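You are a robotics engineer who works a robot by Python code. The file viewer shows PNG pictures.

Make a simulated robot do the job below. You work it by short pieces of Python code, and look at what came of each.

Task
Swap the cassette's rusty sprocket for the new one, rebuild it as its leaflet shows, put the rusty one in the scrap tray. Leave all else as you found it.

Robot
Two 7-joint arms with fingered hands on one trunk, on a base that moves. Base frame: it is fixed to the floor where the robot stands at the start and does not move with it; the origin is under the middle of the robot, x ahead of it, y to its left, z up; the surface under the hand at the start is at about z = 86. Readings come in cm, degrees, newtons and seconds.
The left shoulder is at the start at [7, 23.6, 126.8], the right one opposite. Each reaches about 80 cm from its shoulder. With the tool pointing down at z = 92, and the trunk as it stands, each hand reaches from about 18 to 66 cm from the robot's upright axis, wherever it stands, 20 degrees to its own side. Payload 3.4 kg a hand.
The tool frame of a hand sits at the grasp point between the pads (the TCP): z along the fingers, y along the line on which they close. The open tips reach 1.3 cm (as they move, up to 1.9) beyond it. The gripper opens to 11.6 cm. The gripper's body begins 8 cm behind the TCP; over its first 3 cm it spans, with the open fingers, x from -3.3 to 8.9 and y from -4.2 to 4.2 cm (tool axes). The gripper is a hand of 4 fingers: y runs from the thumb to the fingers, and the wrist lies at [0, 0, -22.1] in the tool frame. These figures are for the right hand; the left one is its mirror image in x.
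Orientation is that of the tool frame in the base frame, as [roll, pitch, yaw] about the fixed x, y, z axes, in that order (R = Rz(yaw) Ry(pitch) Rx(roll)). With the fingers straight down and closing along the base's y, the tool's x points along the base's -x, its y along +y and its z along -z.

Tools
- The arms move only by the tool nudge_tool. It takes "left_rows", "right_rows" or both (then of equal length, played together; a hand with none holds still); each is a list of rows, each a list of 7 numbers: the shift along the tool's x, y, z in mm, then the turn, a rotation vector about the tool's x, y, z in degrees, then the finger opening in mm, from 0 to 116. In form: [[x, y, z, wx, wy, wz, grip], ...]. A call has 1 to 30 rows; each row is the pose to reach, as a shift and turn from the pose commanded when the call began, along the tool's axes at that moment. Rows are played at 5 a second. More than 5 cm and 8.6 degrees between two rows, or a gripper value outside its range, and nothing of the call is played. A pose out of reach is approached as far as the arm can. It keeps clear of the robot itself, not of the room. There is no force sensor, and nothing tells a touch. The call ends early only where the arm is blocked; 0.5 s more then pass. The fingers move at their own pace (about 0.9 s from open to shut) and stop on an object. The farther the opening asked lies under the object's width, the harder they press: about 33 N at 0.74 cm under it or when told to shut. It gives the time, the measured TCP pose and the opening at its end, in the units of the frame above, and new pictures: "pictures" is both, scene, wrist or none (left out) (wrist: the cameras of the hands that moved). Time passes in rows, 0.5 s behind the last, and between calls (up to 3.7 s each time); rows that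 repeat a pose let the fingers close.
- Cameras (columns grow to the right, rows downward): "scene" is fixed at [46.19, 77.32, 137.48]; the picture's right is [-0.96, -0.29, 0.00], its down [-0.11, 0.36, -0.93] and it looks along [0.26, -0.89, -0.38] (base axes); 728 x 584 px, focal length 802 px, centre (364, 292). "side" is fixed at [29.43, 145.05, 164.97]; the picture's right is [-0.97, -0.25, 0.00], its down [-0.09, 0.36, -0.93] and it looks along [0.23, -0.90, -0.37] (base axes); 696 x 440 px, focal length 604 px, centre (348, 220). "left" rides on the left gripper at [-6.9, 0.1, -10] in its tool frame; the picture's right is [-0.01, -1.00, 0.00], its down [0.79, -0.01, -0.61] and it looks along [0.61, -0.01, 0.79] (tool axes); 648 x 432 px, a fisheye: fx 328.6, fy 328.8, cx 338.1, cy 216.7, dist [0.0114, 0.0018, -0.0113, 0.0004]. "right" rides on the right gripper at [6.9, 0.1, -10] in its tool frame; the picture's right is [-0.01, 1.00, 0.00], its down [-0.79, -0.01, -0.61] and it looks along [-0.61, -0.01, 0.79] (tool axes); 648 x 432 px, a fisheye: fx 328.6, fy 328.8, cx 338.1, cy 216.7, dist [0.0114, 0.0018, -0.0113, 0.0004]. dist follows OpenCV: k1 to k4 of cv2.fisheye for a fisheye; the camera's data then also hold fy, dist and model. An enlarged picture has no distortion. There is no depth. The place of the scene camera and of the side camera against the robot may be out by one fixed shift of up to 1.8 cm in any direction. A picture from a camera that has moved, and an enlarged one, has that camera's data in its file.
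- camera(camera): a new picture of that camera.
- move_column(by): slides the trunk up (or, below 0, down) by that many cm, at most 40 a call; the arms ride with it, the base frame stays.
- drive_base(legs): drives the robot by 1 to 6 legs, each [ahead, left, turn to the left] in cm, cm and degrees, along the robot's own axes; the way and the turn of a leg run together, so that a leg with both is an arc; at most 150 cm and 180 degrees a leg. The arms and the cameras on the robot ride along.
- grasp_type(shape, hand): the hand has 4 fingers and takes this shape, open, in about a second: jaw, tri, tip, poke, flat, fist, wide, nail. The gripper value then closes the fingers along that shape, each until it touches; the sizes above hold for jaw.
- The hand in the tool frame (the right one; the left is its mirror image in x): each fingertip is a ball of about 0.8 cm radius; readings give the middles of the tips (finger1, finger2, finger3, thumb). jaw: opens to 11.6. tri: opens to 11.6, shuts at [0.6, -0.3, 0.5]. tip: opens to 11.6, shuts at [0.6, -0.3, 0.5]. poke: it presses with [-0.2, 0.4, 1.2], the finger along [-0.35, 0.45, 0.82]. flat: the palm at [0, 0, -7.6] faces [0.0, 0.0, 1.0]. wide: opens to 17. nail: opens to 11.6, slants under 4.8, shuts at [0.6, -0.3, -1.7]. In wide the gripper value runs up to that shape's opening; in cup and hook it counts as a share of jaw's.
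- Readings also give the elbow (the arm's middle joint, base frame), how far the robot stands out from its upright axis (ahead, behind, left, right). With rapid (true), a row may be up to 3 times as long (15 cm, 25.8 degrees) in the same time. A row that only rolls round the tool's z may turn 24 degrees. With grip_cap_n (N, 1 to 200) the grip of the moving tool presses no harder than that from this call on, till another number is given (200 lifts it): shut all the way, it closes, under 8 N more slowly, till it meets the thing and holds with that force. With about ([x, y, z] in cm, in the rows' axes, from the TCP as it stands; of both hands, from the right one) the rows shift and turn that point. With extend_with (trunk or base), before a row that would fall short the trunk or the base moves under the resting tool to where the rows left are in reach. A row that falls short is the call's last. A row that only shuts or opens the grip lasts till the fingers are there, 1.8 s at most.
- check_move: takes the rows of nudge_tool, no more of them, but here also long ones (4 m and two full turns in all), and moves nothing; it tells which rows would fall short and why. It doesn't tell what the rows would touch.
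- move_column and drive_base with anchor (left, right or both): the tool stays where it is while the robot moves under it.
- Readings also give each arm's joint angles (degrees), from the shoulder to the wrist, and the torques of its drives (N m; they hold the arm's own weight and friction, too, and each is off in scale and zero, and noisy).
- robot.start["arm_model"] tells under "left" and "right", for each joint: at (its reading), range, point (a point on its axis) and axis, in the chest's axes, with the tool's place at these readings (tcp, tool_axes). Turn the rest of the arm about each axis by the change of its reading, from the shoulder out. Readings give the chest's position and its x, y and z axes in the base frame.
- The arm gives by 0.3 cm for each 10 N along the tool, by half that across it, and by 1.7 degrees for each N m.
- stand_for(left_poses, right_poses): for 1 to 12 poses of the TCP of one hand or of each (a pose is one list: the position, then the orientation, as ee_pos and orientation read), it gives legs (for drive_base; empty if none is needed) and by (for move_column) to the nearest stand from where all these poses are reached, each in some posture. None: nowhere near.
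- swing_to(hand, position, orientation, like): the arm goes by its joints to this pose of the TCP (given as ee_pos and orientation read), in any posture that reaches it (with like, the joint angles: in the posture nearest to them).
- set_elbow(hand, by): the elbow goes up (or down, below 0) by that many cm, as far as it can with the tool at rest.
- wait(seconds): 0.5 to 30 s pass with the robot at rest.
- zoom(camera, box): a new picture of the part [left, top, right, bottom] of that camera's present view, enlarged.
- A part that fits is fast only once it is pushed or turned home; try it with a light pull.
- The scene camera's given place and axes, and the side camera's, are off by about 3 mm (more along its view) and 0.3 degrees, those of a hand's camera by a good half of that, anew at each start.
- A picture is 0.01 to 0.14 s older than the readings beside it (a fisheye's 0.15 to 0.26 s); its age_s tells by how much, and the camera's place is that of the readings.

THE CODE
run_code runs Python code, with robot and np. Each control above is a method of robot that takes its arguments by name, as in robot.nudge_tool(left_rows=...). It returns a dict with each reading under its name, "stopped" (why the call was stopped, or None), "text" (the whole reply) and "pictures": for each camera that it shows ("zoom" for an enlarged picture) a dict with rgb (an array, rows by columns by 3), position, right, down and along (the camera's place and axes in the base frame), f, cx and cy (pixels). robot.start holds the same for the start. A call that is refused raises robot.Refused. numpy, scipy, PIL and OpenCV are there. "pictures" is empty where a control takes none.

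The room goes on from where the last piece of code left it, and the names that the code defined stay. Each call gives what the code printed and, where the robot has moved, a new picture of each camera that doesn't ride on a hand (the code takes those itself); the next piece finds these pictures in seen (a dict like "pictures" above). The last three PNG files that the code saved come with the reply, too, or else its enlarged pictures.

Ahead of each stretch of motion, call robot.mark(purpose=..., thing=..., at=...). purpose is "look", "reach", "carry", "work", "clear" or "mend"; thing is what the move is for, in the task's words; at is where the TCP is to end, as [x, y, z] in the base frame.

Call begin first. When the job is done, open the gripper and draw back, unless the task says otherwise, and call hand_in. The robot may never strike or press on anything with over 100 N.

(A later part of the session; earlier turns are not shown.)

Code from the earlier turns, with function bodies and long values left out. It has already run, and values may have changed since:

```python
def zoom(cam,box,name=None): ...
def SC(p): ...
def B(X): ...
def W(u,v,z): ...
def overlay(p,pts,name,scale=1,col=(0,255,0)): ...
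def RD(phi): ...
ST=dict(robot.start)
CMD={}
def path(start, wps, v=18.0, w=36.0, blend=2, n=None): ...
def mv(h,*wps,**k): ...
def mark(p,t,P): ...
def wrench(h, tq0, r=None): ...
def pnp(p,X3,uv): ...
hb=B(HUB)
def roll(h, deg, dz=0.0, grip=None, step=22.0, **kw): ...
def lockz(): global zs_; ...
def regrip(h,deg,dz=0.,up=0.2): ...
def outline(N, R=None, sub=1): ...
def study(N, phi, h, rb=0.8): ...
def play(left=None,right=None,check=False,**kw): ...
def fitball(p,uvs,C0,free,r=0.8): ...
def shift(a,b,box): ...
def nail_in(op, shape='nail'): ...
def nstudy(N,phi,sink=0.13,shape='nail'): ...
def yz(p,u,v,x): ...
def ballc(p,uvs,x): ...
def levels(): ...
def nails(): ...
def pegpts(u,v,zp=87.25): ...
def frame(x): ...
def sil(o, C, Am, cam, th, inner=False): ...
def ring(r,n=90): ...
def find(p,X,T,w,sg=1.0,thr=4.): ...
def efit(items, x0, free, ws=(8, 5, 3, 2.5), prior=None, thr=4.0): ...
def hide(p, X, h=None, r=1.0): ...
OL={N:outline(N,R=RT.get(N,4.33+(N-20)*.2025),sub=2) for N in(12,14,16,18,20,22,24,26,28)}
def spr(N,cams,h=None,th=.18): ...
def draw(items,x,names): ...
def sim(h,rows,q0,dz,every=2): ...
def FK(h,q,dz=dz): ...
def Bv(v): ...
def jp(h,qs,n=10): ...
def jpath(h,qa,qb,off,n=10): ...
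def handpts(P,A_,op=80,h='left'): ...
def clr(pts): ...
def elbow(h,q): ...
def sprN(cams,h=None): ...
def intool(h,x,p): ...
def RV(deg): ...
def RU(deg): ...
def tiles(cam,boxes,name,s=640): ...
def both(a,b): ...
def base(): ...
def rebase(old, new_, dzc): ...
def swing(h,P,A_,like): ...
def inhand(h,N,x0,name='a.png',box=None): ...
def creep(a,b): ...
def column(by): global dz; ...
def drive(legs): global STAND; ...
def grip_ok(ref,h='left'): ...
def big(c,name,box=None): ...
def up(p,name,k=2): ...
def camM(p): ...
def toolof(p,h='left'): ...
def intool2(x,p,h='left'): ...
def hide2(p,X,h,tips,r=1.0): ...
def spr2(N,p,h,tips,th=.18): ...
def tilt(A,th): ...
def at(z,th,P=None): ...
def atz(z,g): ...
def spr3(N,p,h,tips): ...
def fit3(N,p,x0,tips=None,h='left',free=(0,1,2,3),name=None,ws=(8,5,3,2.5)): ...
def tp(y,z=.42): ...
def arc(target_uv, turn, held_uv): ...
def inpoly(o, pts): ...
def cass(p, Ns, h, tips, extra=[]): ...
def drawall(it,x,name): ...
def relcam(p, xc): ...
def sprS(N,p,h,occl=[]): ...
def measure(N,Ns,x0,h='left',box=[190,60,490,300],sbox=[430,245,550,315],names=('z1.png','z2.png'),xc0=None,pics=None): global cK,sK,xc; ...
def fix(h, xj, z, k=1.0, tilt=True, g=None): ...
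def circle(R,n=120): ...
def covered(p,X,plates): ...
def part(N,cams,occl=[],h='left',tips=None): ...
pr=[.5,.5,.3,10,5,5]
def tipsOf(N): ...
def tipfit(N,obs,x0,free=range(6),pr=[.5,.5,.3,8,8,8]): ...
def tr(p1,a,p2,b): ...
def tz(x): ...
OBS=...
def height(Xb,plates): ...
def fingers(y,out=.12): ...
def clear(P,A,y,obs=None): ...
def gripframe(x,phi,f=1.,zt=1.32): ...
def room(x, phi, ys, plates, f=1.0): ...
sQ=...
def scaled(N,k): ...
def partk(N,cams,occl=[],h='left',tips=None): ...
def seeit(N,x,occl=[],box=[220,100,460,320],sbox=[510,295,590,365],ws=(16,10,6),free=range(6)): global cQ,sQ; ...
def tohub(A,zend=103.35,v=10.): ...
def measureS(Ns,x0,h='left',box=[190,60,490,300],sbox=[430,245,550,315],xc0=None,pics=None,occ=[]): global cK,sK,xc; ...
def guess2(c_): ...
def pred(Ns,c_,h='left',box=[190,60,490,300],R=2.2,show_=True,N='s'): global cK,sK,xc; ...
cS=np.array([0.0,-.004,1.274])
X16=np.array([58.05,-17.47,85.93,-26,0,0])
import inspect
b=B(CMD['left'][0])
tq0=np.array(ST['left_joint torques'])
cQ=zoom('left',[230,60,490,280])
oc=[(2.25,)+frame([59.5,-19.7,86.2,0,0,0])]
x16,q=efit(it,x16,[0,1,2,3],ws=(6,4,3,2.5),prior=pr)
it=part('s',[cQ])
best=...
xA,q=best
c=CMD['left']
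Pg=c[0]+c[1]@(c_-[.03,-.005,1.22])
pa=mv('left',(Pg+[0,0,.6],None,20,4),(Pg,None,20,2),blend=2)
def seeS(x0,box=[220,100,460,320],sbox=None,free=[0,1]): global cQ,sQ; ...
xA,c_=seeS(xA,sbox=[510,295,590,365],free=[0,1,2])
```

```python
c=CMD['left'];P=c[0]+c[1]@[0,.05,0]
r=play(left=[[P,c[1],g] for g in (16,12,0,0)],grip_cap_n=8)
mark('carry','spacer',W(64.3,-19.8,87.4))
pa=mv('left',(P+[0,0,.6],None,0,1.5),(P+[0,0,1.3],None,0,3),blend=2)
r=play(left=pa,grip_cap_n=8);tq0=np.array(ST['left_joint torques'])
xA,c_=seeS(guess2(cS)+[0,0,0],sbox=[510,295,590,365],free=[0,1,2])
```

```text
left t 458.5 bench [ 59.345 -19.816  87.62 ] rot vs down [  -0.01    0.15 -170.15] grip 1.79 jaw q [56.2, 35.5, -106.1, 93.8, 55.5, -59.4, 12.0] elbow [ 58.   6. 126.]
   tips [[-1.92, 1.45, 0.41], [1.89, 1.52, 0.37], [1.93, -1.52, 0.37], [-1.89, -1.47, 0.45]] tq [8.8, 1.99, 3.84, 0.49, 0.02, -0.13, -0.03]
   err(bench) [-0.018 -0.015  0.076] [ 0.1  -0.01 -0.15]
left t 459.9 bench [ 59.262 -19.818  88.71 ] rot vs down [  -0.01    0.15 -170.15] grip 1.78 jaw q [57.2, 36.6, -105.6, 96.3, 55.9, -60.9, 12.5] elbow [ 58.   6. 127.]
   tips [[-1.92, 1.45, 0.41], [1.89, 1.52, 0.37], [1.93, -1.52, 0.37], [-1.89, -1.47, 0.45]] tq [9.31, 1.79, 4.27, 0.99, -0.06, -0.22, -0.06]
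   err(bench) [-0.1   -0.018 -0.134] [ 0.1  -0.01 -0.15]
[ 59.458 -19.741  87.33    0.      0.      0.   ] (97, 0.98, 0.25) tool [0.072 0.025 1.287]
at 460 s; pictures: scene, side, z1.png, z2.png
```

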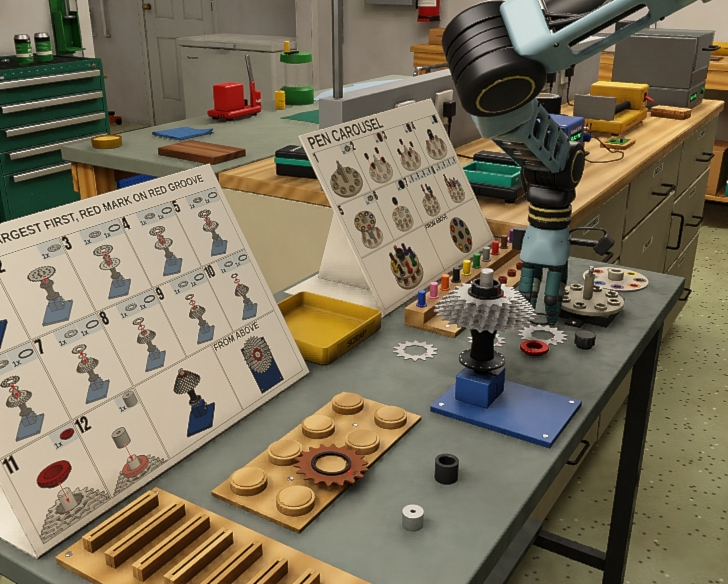

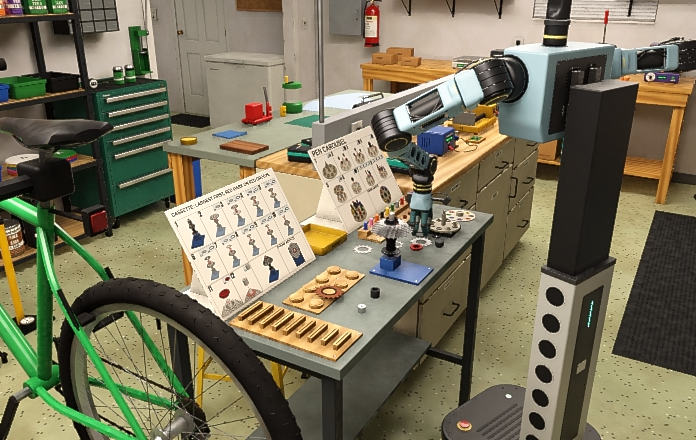

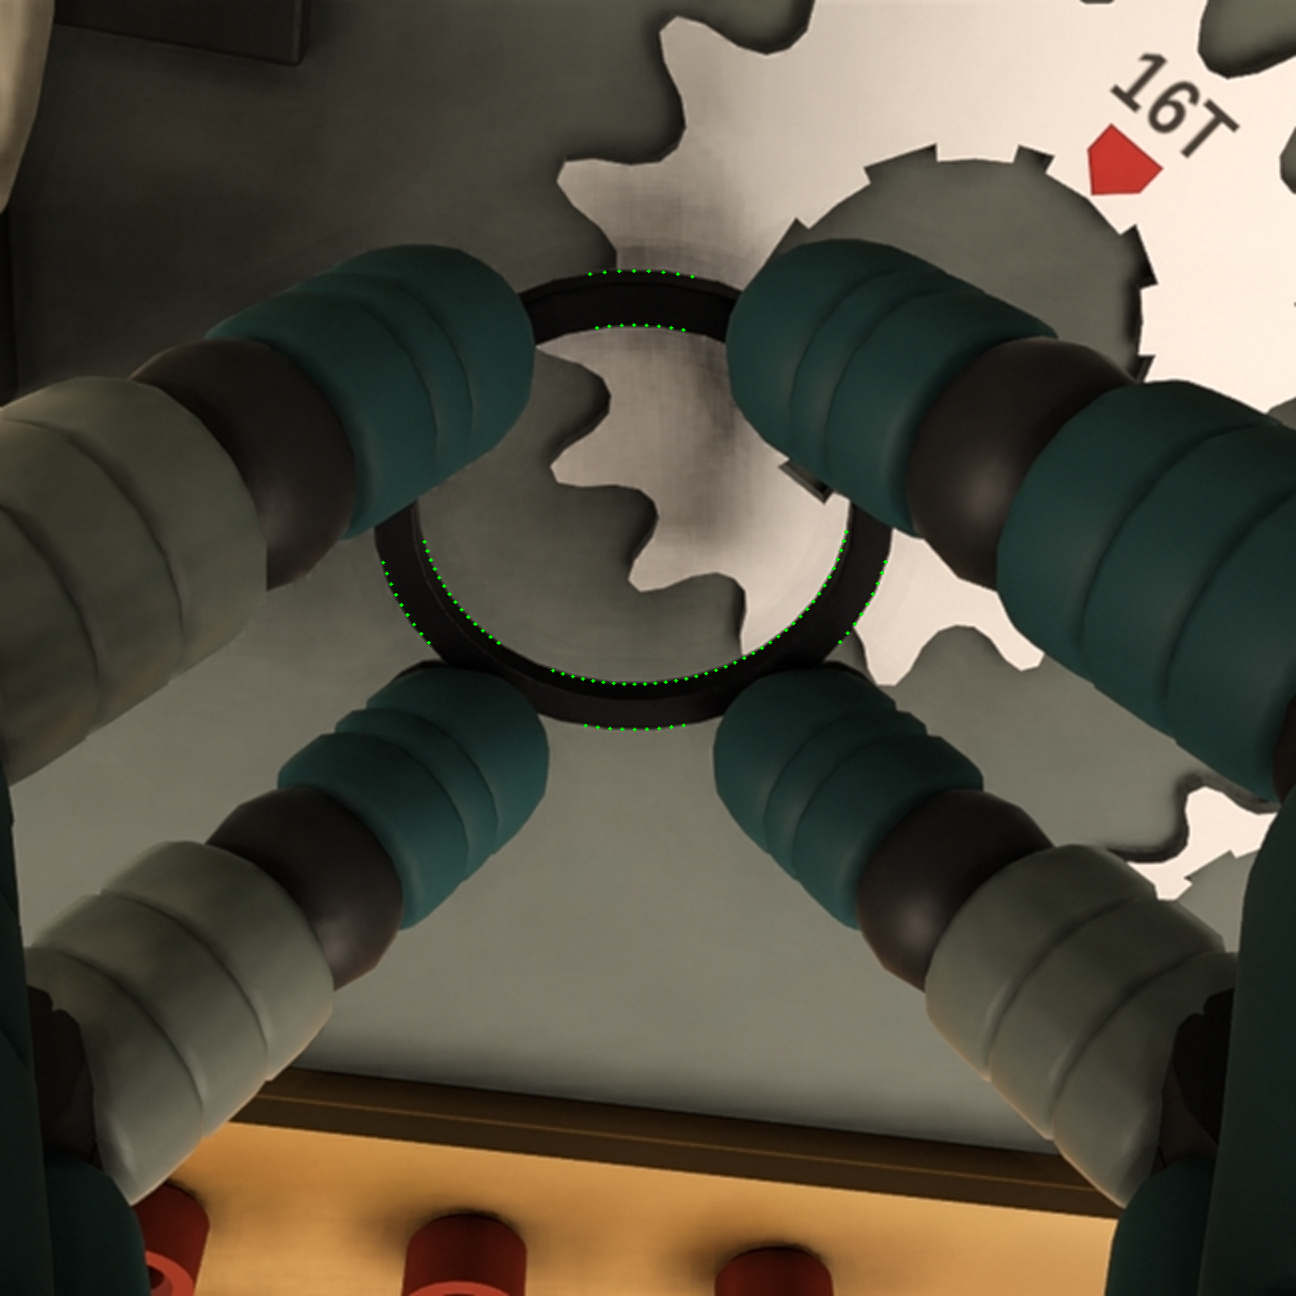

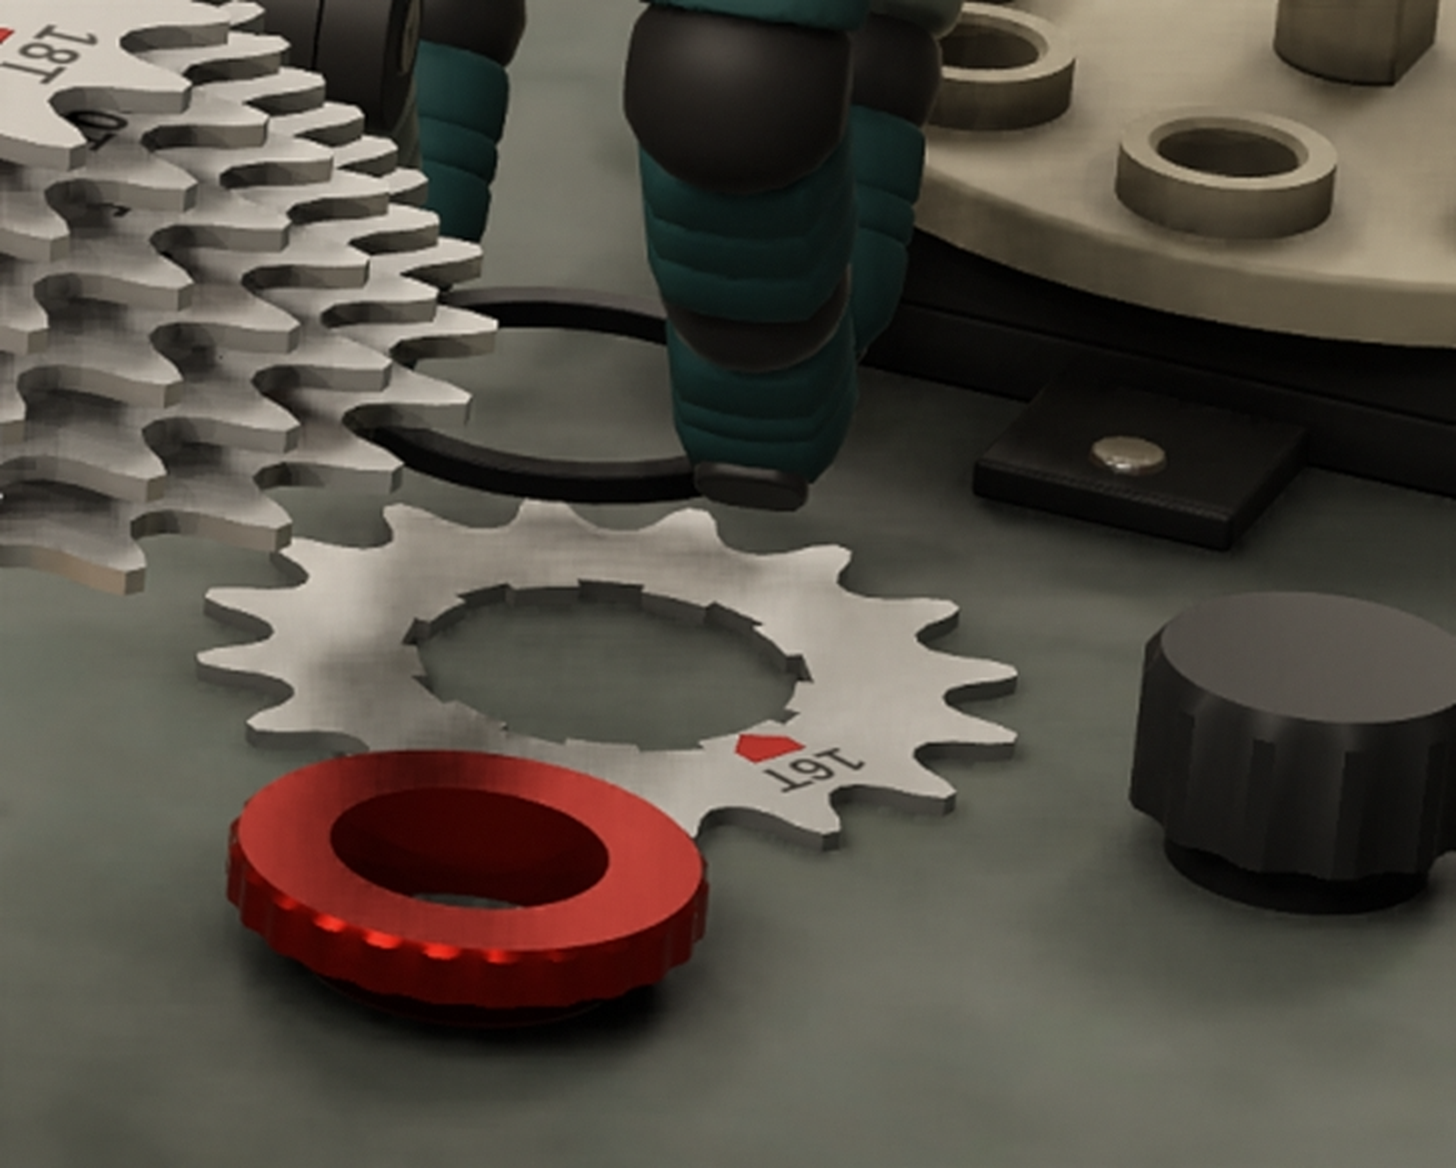

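```python
cA=c_.copy()
pa=mv('left',(W(64.3,-20.4,88.5),None,0),(W(64.3,-20.4,87.42),None,0,2.5),v=7,blend=2)
mark('carry','spacer',W(64.3,-20.4,87.4))
r=play(left=pa,grip_cap_n=8);print(wrench('left',tq0))
c=CMD['left']
mark('clear','spacer',W(64.3,-20.4,88.9))
r=play(left=[[c[0],c[1],20],[c[0]+[0,0,.1],c[1],23]],grip_cap_n=8)
xAp,_=seeS(guess2(cA)+[0,0,0],free=[0,1,2])
mark('reach','16T sprocket',W(58.05,-17.5,88.9))
pa=mv('left',(W(64.3,-20.4,89.0),None,24,6),(W(58.05,-17.45,89.2),RD(189),49),(W(58.05,-17.45,88.9),RD(189),49,3),v=9,blend=2)
r=play(left=pa,grip_cap_n=8);tq0=np.array(ST['left_joint torques'])
x16,c_=seeit(16,x16,box=[200,80,480,330])
```

```text
left t 461.6 bench [ 64.288 -20.236  87.37 ] rot vs down [  -0.01    0.15 -170.15] grip 1.76 jaw q [57.0, 32.6, -103.0, 83.3, 62.0, -58.4, 2.0] elbow [ 58.   4. 126.]
   tips [[-1.92, 1.45, 0.41], [1.89, 1.52, 0.37], [1.93, -1.52, 0.37], [-1.89, -1.47, 0.45]] tq [9.29, 0.94, 4.17, 1.11, -0.17, 0.0, -0.01]
   err(bench) [-0.012  0.164 -0.05 ] [ 0.1  -0.01 -0.15]
[ 0.64 -1.48 -1.59  0.16 -0.07  0.04]
left t 462.5 bench [ 64.263 -20.295  87.42 ] rot vs down [  -0.01    0.15 -170.15] grip 2.24 jaw q [57.1, 32.6, -103.0, 83.5, 62.0, -58.5, 2.1] elbow [ 58.   4. 126.]
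   tips [[-1.87, 1.94, 0.51], [1.92, 2.01, 0.53], [1.87, -2.1, 0.52], [-1.85, -1.99, 0.46]] tq [10.67, 1.98, 4.13, 0.39, -0.04, -0.11, -0.01]
   err(bench) [-0.037  0.105 -0.1  ] [ 0.1  -0.01 -0.15]
[ 64.455 -20.56   86.173   0.      0.      0.   ] (132, 0.95, 0.49) tool [ 0.062 -0.015  1.323]
left t 464.3 bench [ 57.965 -17.543  88.97 ] rot vs down [   0.3     0.02 -170.95] grip 4.77 jaw q [56.6, 41.2, -106.9, 101.8, 52.6, -60.5, 13.8] elbow [ 57.   8. 127.]
   tips [[-1.95, 3.16, 0.52], [1.8, 3.18, 0.47], [1.9, -3.17, 0.45], [-1.95, -3.15, 0.5]] tq [8.14, 1.85, 3.7, 0.96, -0.06, -0.09, -0.02]
   err(bench) [-0.085 -0.093  0.07 ] [-0.02 -0.2   0.05]
[ 57.99 -17.38  85.95 -26.16  -0.12   0.16] (260, 0.99, 0.26) tool [-0.086 -0.152  2.958] yaw -144.8 normal [0.008 0.002]
at 464 s; pictures: scene, side, z2.png, z1.png
```

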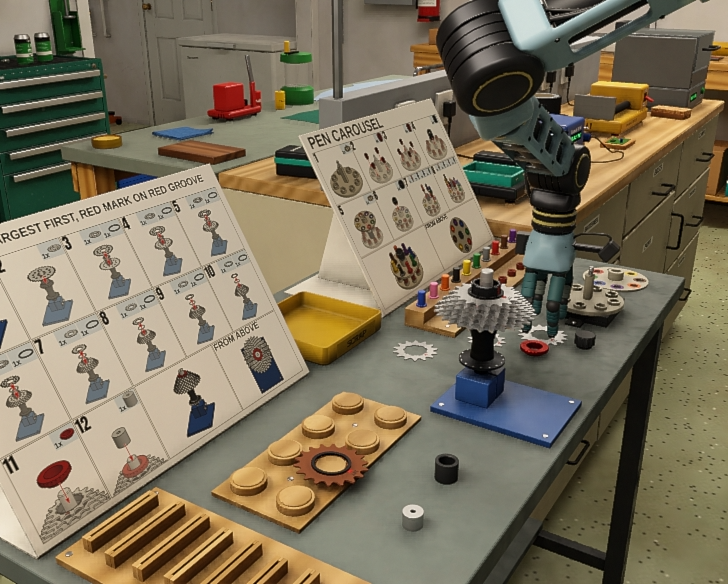

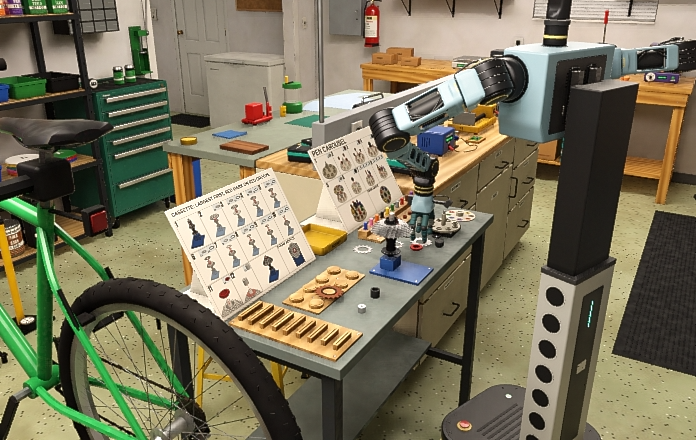

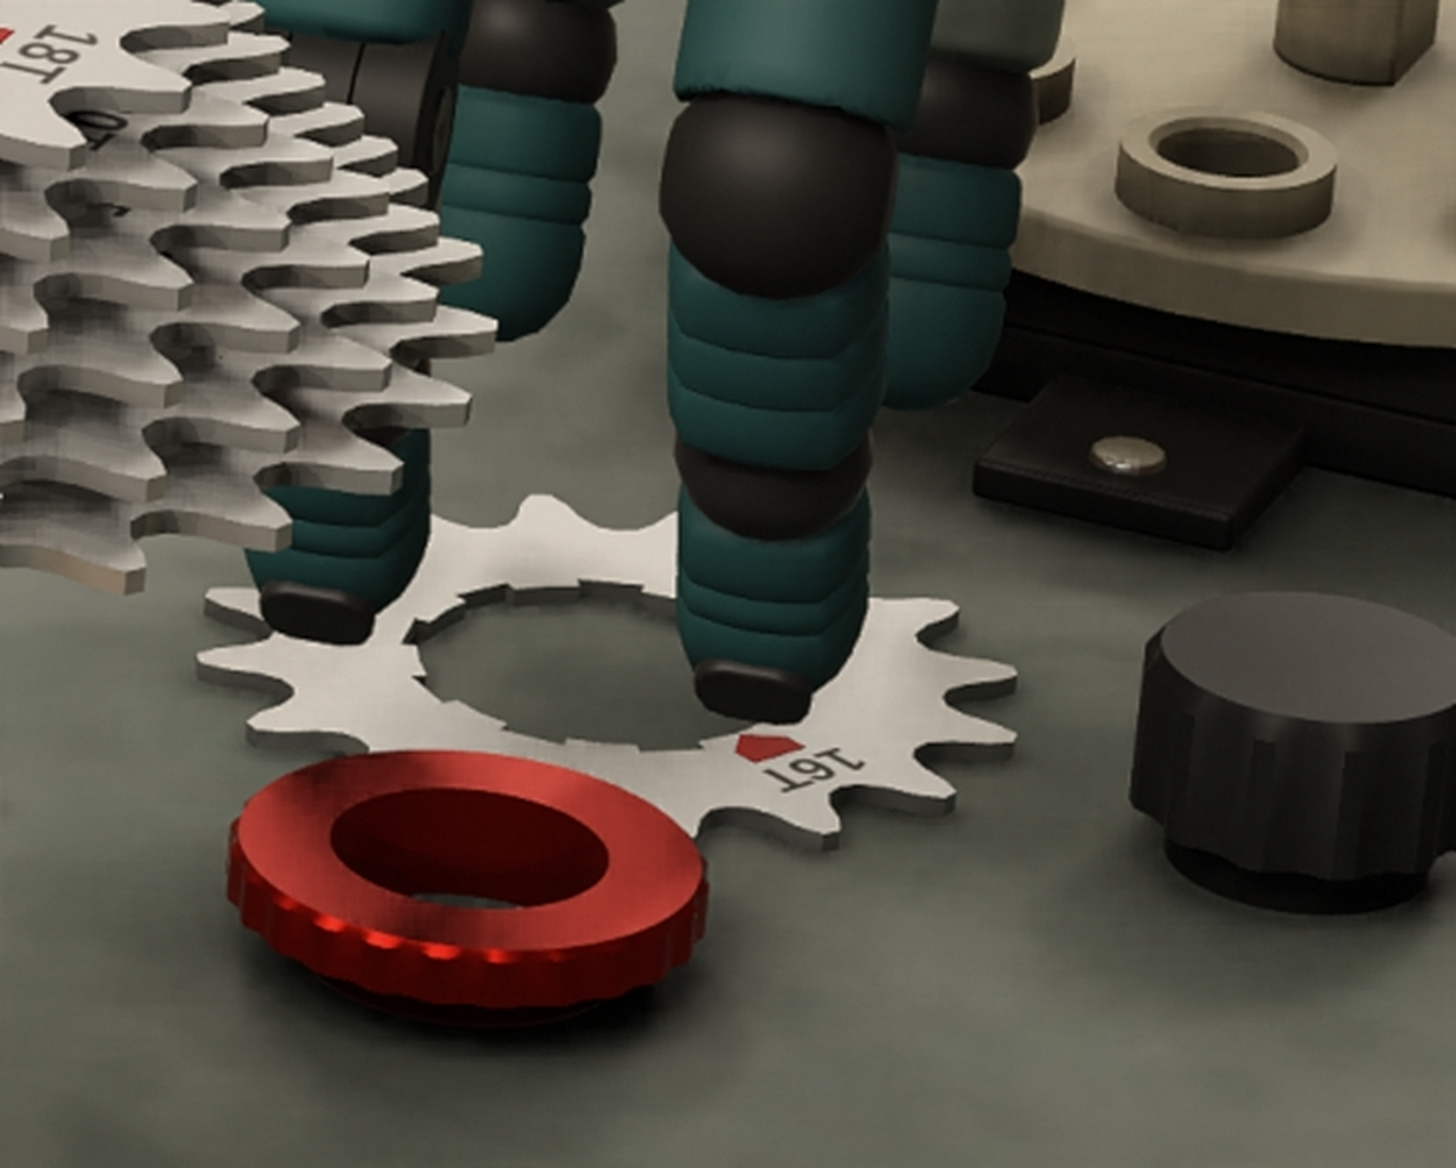

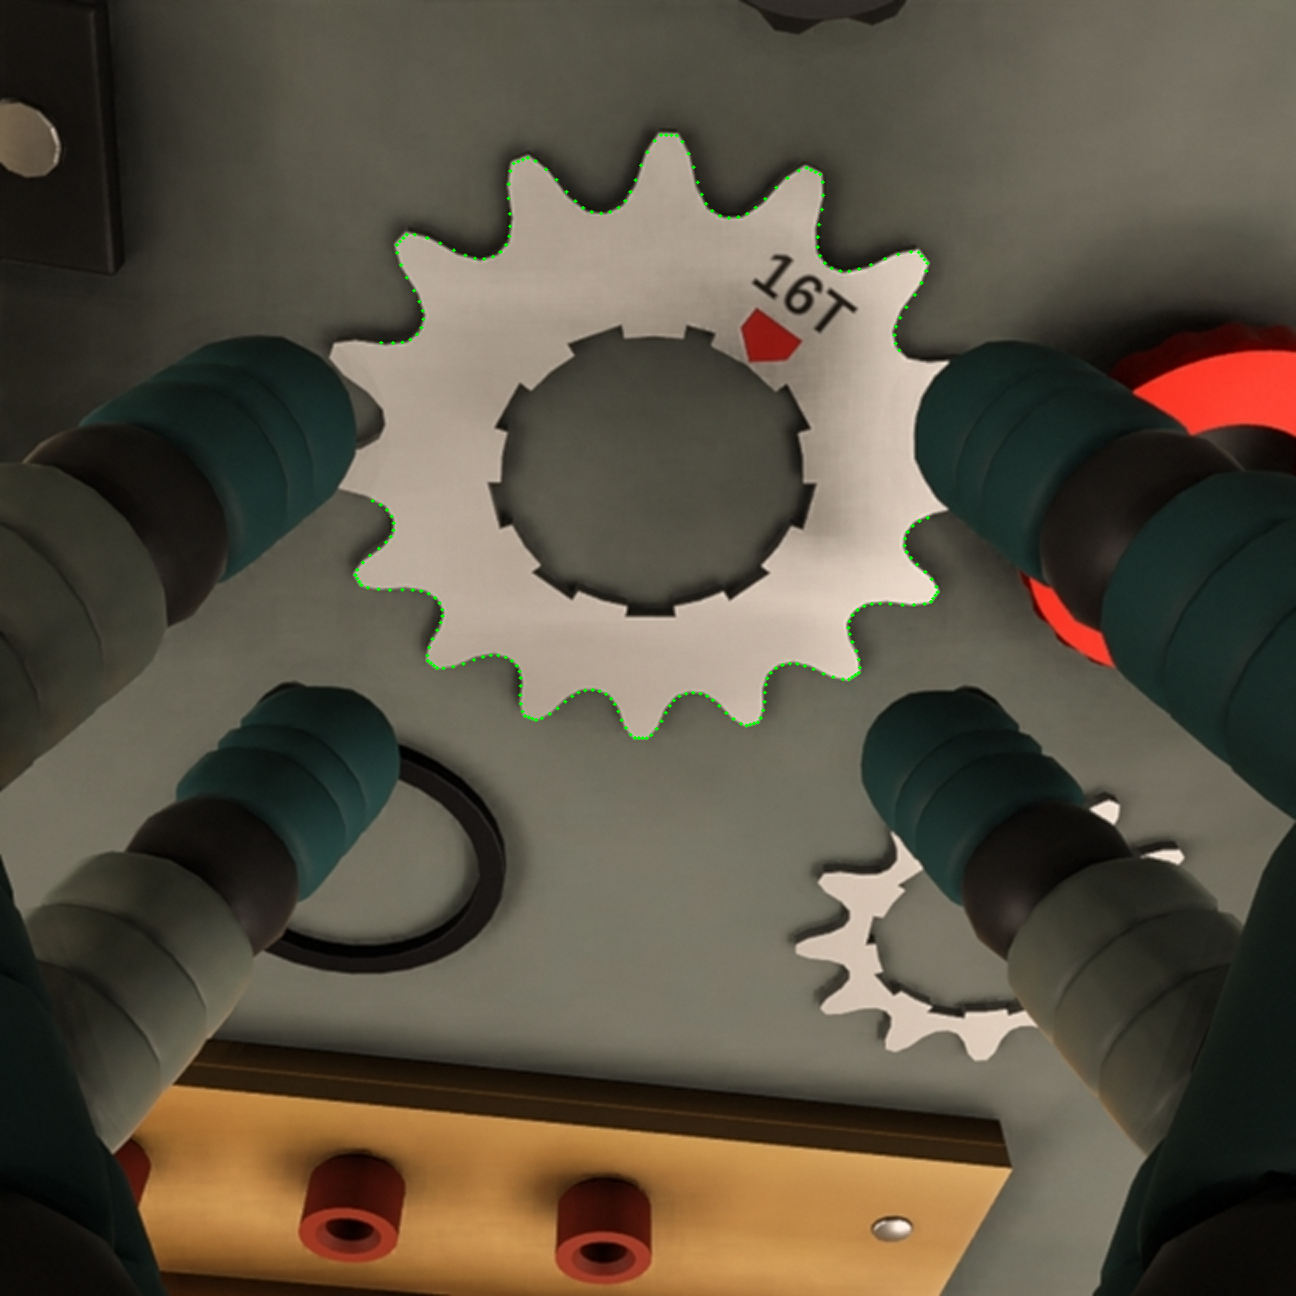

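```python
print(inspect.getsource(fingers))
import cv2
def closey(N,yawt,off=(0,0),w=.5):
    o=OL[N];o=np.array(o[0] if isinstance(o,tuple) else o)[:,:2]
    a=np.radians(yawt);R=np.array([[np.cos(a),np.sin(a)],[np.sin(a),-np.cos(a)]]);X=o@R.T+off
    return [round(float(np.max(sy*X[(abs(X[:,0]-sx*1.9)<w),1])),2) for sx,sy in ((-1,1),(1,1),(1,-1),(-1,-1))]
print(type(OL[16]))
for yt in np.arange(-158,-133,1.5): print(yt,closey(16,yt,w=.45),closey(16,yt,w=.55))
print('14',closey(14,-103.9,w=.45),closey(14,-103.9,w=.55),closey(14,-107.8,w=.5))
# lockring place from this picture
cl=zoom('left',[330,100,600,330]);up(cl,'z1.png',1)
pts=[W(57.15+2.15*np.cos(t),-11.75+2.15*np.sin(t),86.75) for t in np.linspace(0,6.28,80)];overlay(cl,np.array(pts),'z1.png')
for phi in (186,187.5,189,190.5):
    P,A=gripframe(x16,phi,0);print(phi,clear(P,A,3.2),clear(P,A,3.35)['lock'])
```

```text
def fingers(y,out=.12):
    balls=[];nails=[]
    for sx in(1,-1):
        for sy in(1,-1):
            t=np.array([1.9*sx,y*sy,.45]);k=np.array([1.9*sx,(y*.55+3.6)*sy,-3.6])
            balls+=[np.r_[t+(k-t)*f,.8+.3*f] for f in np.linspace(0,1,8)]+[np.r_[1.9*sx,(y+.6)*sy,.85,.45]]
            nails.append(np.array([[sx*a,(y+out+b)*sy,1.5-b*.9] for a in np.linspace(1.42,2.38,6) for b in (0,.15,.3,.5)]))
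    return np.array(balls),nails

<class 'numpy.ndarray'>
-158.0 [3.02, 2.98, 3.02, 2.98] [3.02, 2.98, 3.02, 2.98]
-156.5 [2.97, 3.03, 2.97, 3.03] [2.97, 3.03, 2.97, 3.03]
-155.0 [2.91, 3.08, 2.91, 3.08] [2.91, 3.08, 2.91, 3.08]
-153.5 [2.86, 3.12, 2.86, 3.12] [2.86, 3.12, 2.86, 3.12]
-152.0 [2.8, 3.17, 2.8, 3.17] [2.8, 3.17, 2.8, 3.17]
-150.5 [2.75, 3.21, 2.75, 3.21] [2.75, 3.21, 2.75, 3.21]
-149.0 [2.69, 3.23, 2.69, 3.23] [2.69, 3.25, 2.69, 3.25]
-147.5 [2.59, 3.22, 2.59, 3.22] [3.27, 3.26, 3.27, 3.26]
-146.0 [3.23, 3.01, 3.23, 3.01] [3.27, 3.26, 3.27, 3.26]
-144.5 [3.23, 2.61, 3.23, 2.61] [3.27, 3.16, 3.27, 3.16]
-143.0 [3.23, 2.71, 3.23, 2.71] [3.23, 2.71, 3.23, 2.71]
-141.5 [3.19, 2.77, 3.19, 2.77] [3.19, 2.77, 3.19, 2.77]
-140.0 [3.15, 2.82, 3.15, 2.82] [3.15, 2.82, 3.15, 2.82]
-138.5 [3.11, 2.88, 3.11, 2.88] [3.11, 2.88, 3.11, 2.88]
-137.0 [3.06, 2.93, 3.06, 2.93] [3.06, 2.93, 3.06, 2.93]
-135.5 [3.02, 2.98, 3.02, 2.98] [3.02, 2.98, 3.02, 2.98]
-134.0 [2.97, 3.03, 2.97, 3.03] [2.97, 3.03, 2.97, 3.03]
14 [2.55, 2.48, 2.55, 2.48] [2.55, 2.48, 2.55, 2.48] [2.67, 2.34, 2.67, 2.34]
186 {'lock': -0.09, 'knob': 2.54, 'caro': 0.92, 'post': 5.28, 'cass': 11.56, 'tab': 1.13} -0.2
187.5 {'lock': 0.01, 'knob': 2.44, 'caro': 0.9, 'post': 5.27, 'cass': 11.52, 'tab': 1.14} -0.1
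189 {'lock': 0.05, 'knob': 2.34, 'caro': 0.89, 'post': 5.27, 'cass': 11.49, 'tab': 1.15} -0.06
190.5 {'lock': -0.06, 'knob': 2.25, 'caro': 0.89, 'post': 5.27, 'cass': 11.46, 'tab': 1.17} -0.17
at 464 s; pictures: z1.png
```

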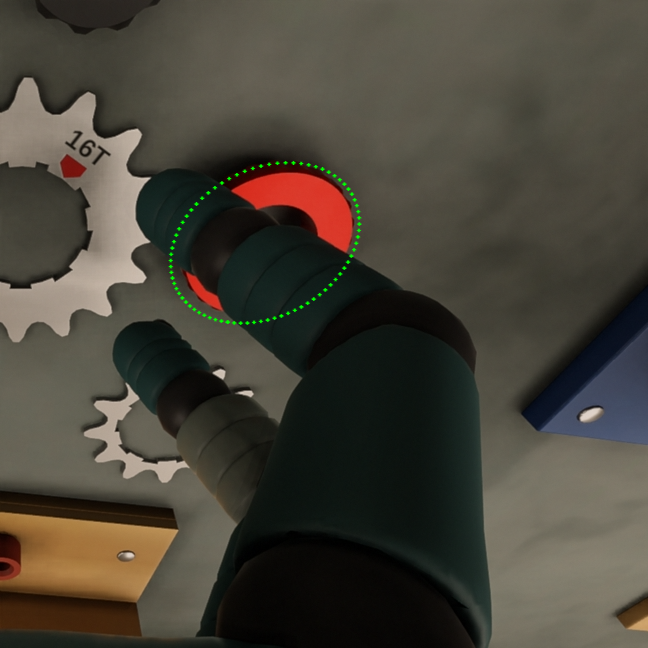

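```python
OBS['lock']=(57.05,-11.7,2.1,86.7)
for phi in 198.8+22.5*np.arange(-5,6):
    P,A=gripframe(x16,phi,0);print(round(phi,1),clear(P,A,3.17))
ck=zoom('left',[250,0,470,140]);pts=[W(51.8+1.58*np.cos(t),-17.3+1.58*np.sin(t),z) for t in np.linspace(0,6.28,80) for z in (86.2,87.65)];overlay(ck,np.array(pts),'z1.png')
sk=SC(zoom('scene',[510,295,610,375]));pts+=[W(57.05+2.1*np.cos(t),-11.7+2.1*np.sin(t),86.6) for t in np.linspace(0,6.28,80)];overlay(sk,np.array(pts),'z2.png',2)
```

```text
86.3 {'lock': 1.25, 'knob': 0.44, 'caro': 3.96, 'post': 9.36, 'cass': 14.96, 'tab': 2.93}
108.8 {'lock': 1.49, 'knob': -0.31, 'caro': 2.34, 'post': 7.42, 'cass': 13.75, 'tab': 1.78}
131.3 {'lock': 0.1, 'knob': -0.01, 'caro': 1.17, 'post': 5.77, 'cass': 12.21, 'tab': 1.15}
153.8 {'lock': -0.68, 'knob': 1.35, 'caro': 0.95, 'post': 5.31, 'cass': 11.43, 'tab': 1.82}
176.3 {'lock': -0.45, 'knob': 2.77, 'caro': 1.13, 'post': 5.51, 'cass': 11.61, 'tab': 1.28}
198.8 {'lock': -0.41, 'knob': 1.71, 'caro': 0.97, 'post': 5.44, 'cass': 11.38, 'tab': 1.42}
221.3 {'lock': -0.68, 'knob': 0.3, 'caro': 1.83, 'post': 6.73, 'cass': 11.82, 'tab': 2.38}
243.8 {'lock': -0.1, 'knob': -0.39, 'caro': 3.39, 'post': 8.76, 'cass': 13.11, 'tab': 3.73}
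266.3 {'lock': 1.25, 'knob': 0.44, 'caro': 3.96, 'post': 9.36, 'cass': 14.96, 'tab': 2.93}
288.8 {'lock': 1.49, 'knob': -0.31, 'caro': 2.34, 'post': 7.42, 'cass': 13.75, 'tab': 1.78}
311.3 {'lock': 0.1, 'knob': -0.01, 'caro': 1.17, 'post': 5.77, 'cass': 12.21, 'tab': 1.15}
at 464 s; pictures: z1.png, z2.png
```

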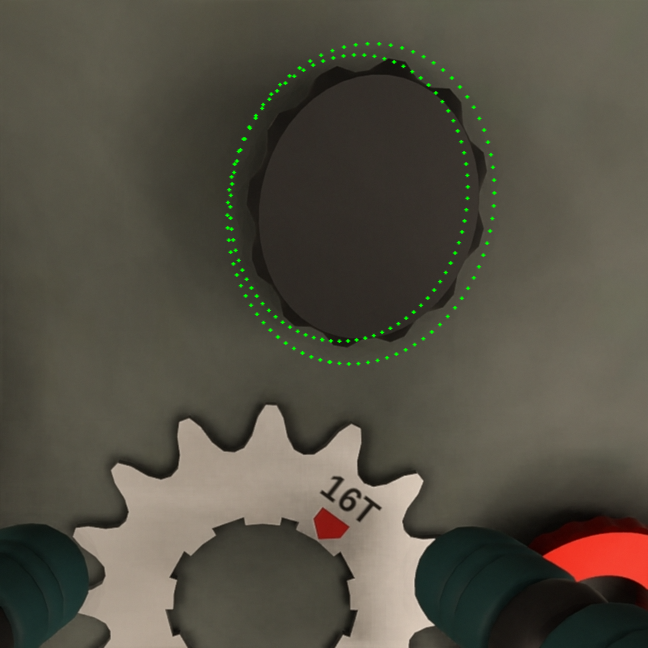

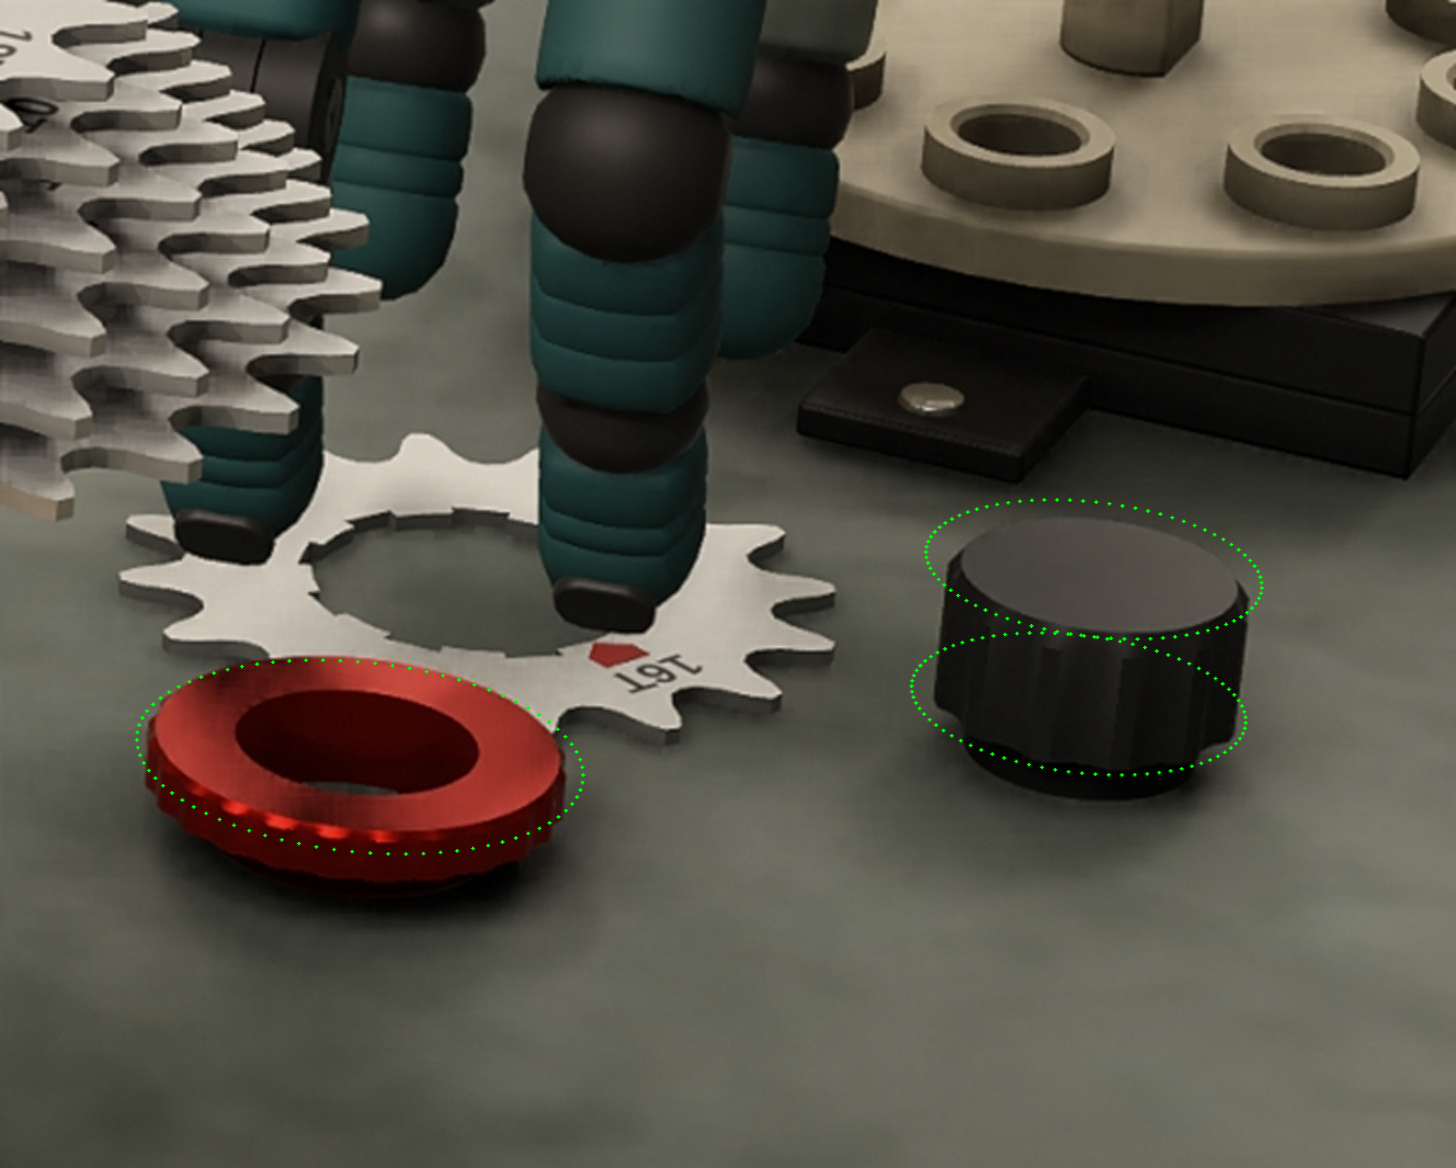

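```python
OBS['lock']=(57.1,-11.75,2.02,86.7);OBS['knob']=(51.8,-17.3,1.48,87.65)
c=CMD['left'];C=c[0]+c[1]@c_;A=RD(266.3);Pg=C-A@[.09,-.01,2.5]
pa=mv('left',((c[0]+Pg)/2+[0,0,.3],RD(255),49),(Pg,A,49),w=40,blend=2)
print(min(clear(q[0],q[1],3.2)['knob'] for q in pa),min(clear(q[0],q[1],3.2)['lock'] for q in pa),min(clear(q[0],q[1],3.2)['caro'] for q in pa))
Pd=C-A@[.09,-.01,1.05]
pb=path(pa[-1],[(Pd,A,49)],v=3)
print(play(left=pa+pb,check=True)[:200])
hubp=path([Pd,A,0],[(W(58,-15,92),A,0),(W(57.9,-9,102.3),RD(282),0),(W(hb[0],hb[1],105.6),RD(292.5),0),(W(hb[0],hb[1],101.9),RD(292.5),0)],v=60,w=100,blend=1)
print(play(left=[[Pd,A,49]]+hubp,check=True)[:300])
mark('reach','16T sprocket',Pd)
r=play(left=pa,grip_cap_n=8);tq0=np.array(ST['left_joint torques'])
x16,c_=seeit(16,x16,box=[200,80,480,330])
```

```text
0.23 0.91 1.66
every row is in reach
left fingertips at the last pose, as now bent (base frame): [[53.5, -35.2, 86.5], [54.7, -31.6, 86.5], [48.7, -29.5, 86.5], [47.4, -33.0, 86.5]]
every row is in reach
left fingertips at the last pose, as now bent (base frame): [[60.4, -12.3, 101.3], [59.9, -8.5, 101.3], [53.6, -9.3, 101.3], [54.0, -13.1, 101.3]]
left t 466.8 bench [ 57.843 -17.442  88.32 ] rot vs down [ -0.15   0.32 -94.05] grip 4.79 jaw q [44.3, 42.3, -92.6, 100.6, 48.1, -66.1, 84.3] elbow [ 55.  10. 125.]
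   tips [[-1.95, 3.16, 0.52], [1.8, 3.18, 0.47], [1.9, -3.17, 0.45], [-1.95, -3.15, 0.5]] tq [7.47, 2.17, 3.9, 1.56, -0.13, -0.1, 0.04]
   err(bench) [-0.103 -0.039 -0.122] [ 0.19  0.25 -0.35]
[ 57.89 -17.4   85.96 -25.31  -0.07  -0.13] (253, 0.99, 0.25) tool [0.132 0.194 2.389] yaw -68.7 normal [ 0.003 -0.006]
at 467 s; pictures: scene, side, z2.png, z1.png
```

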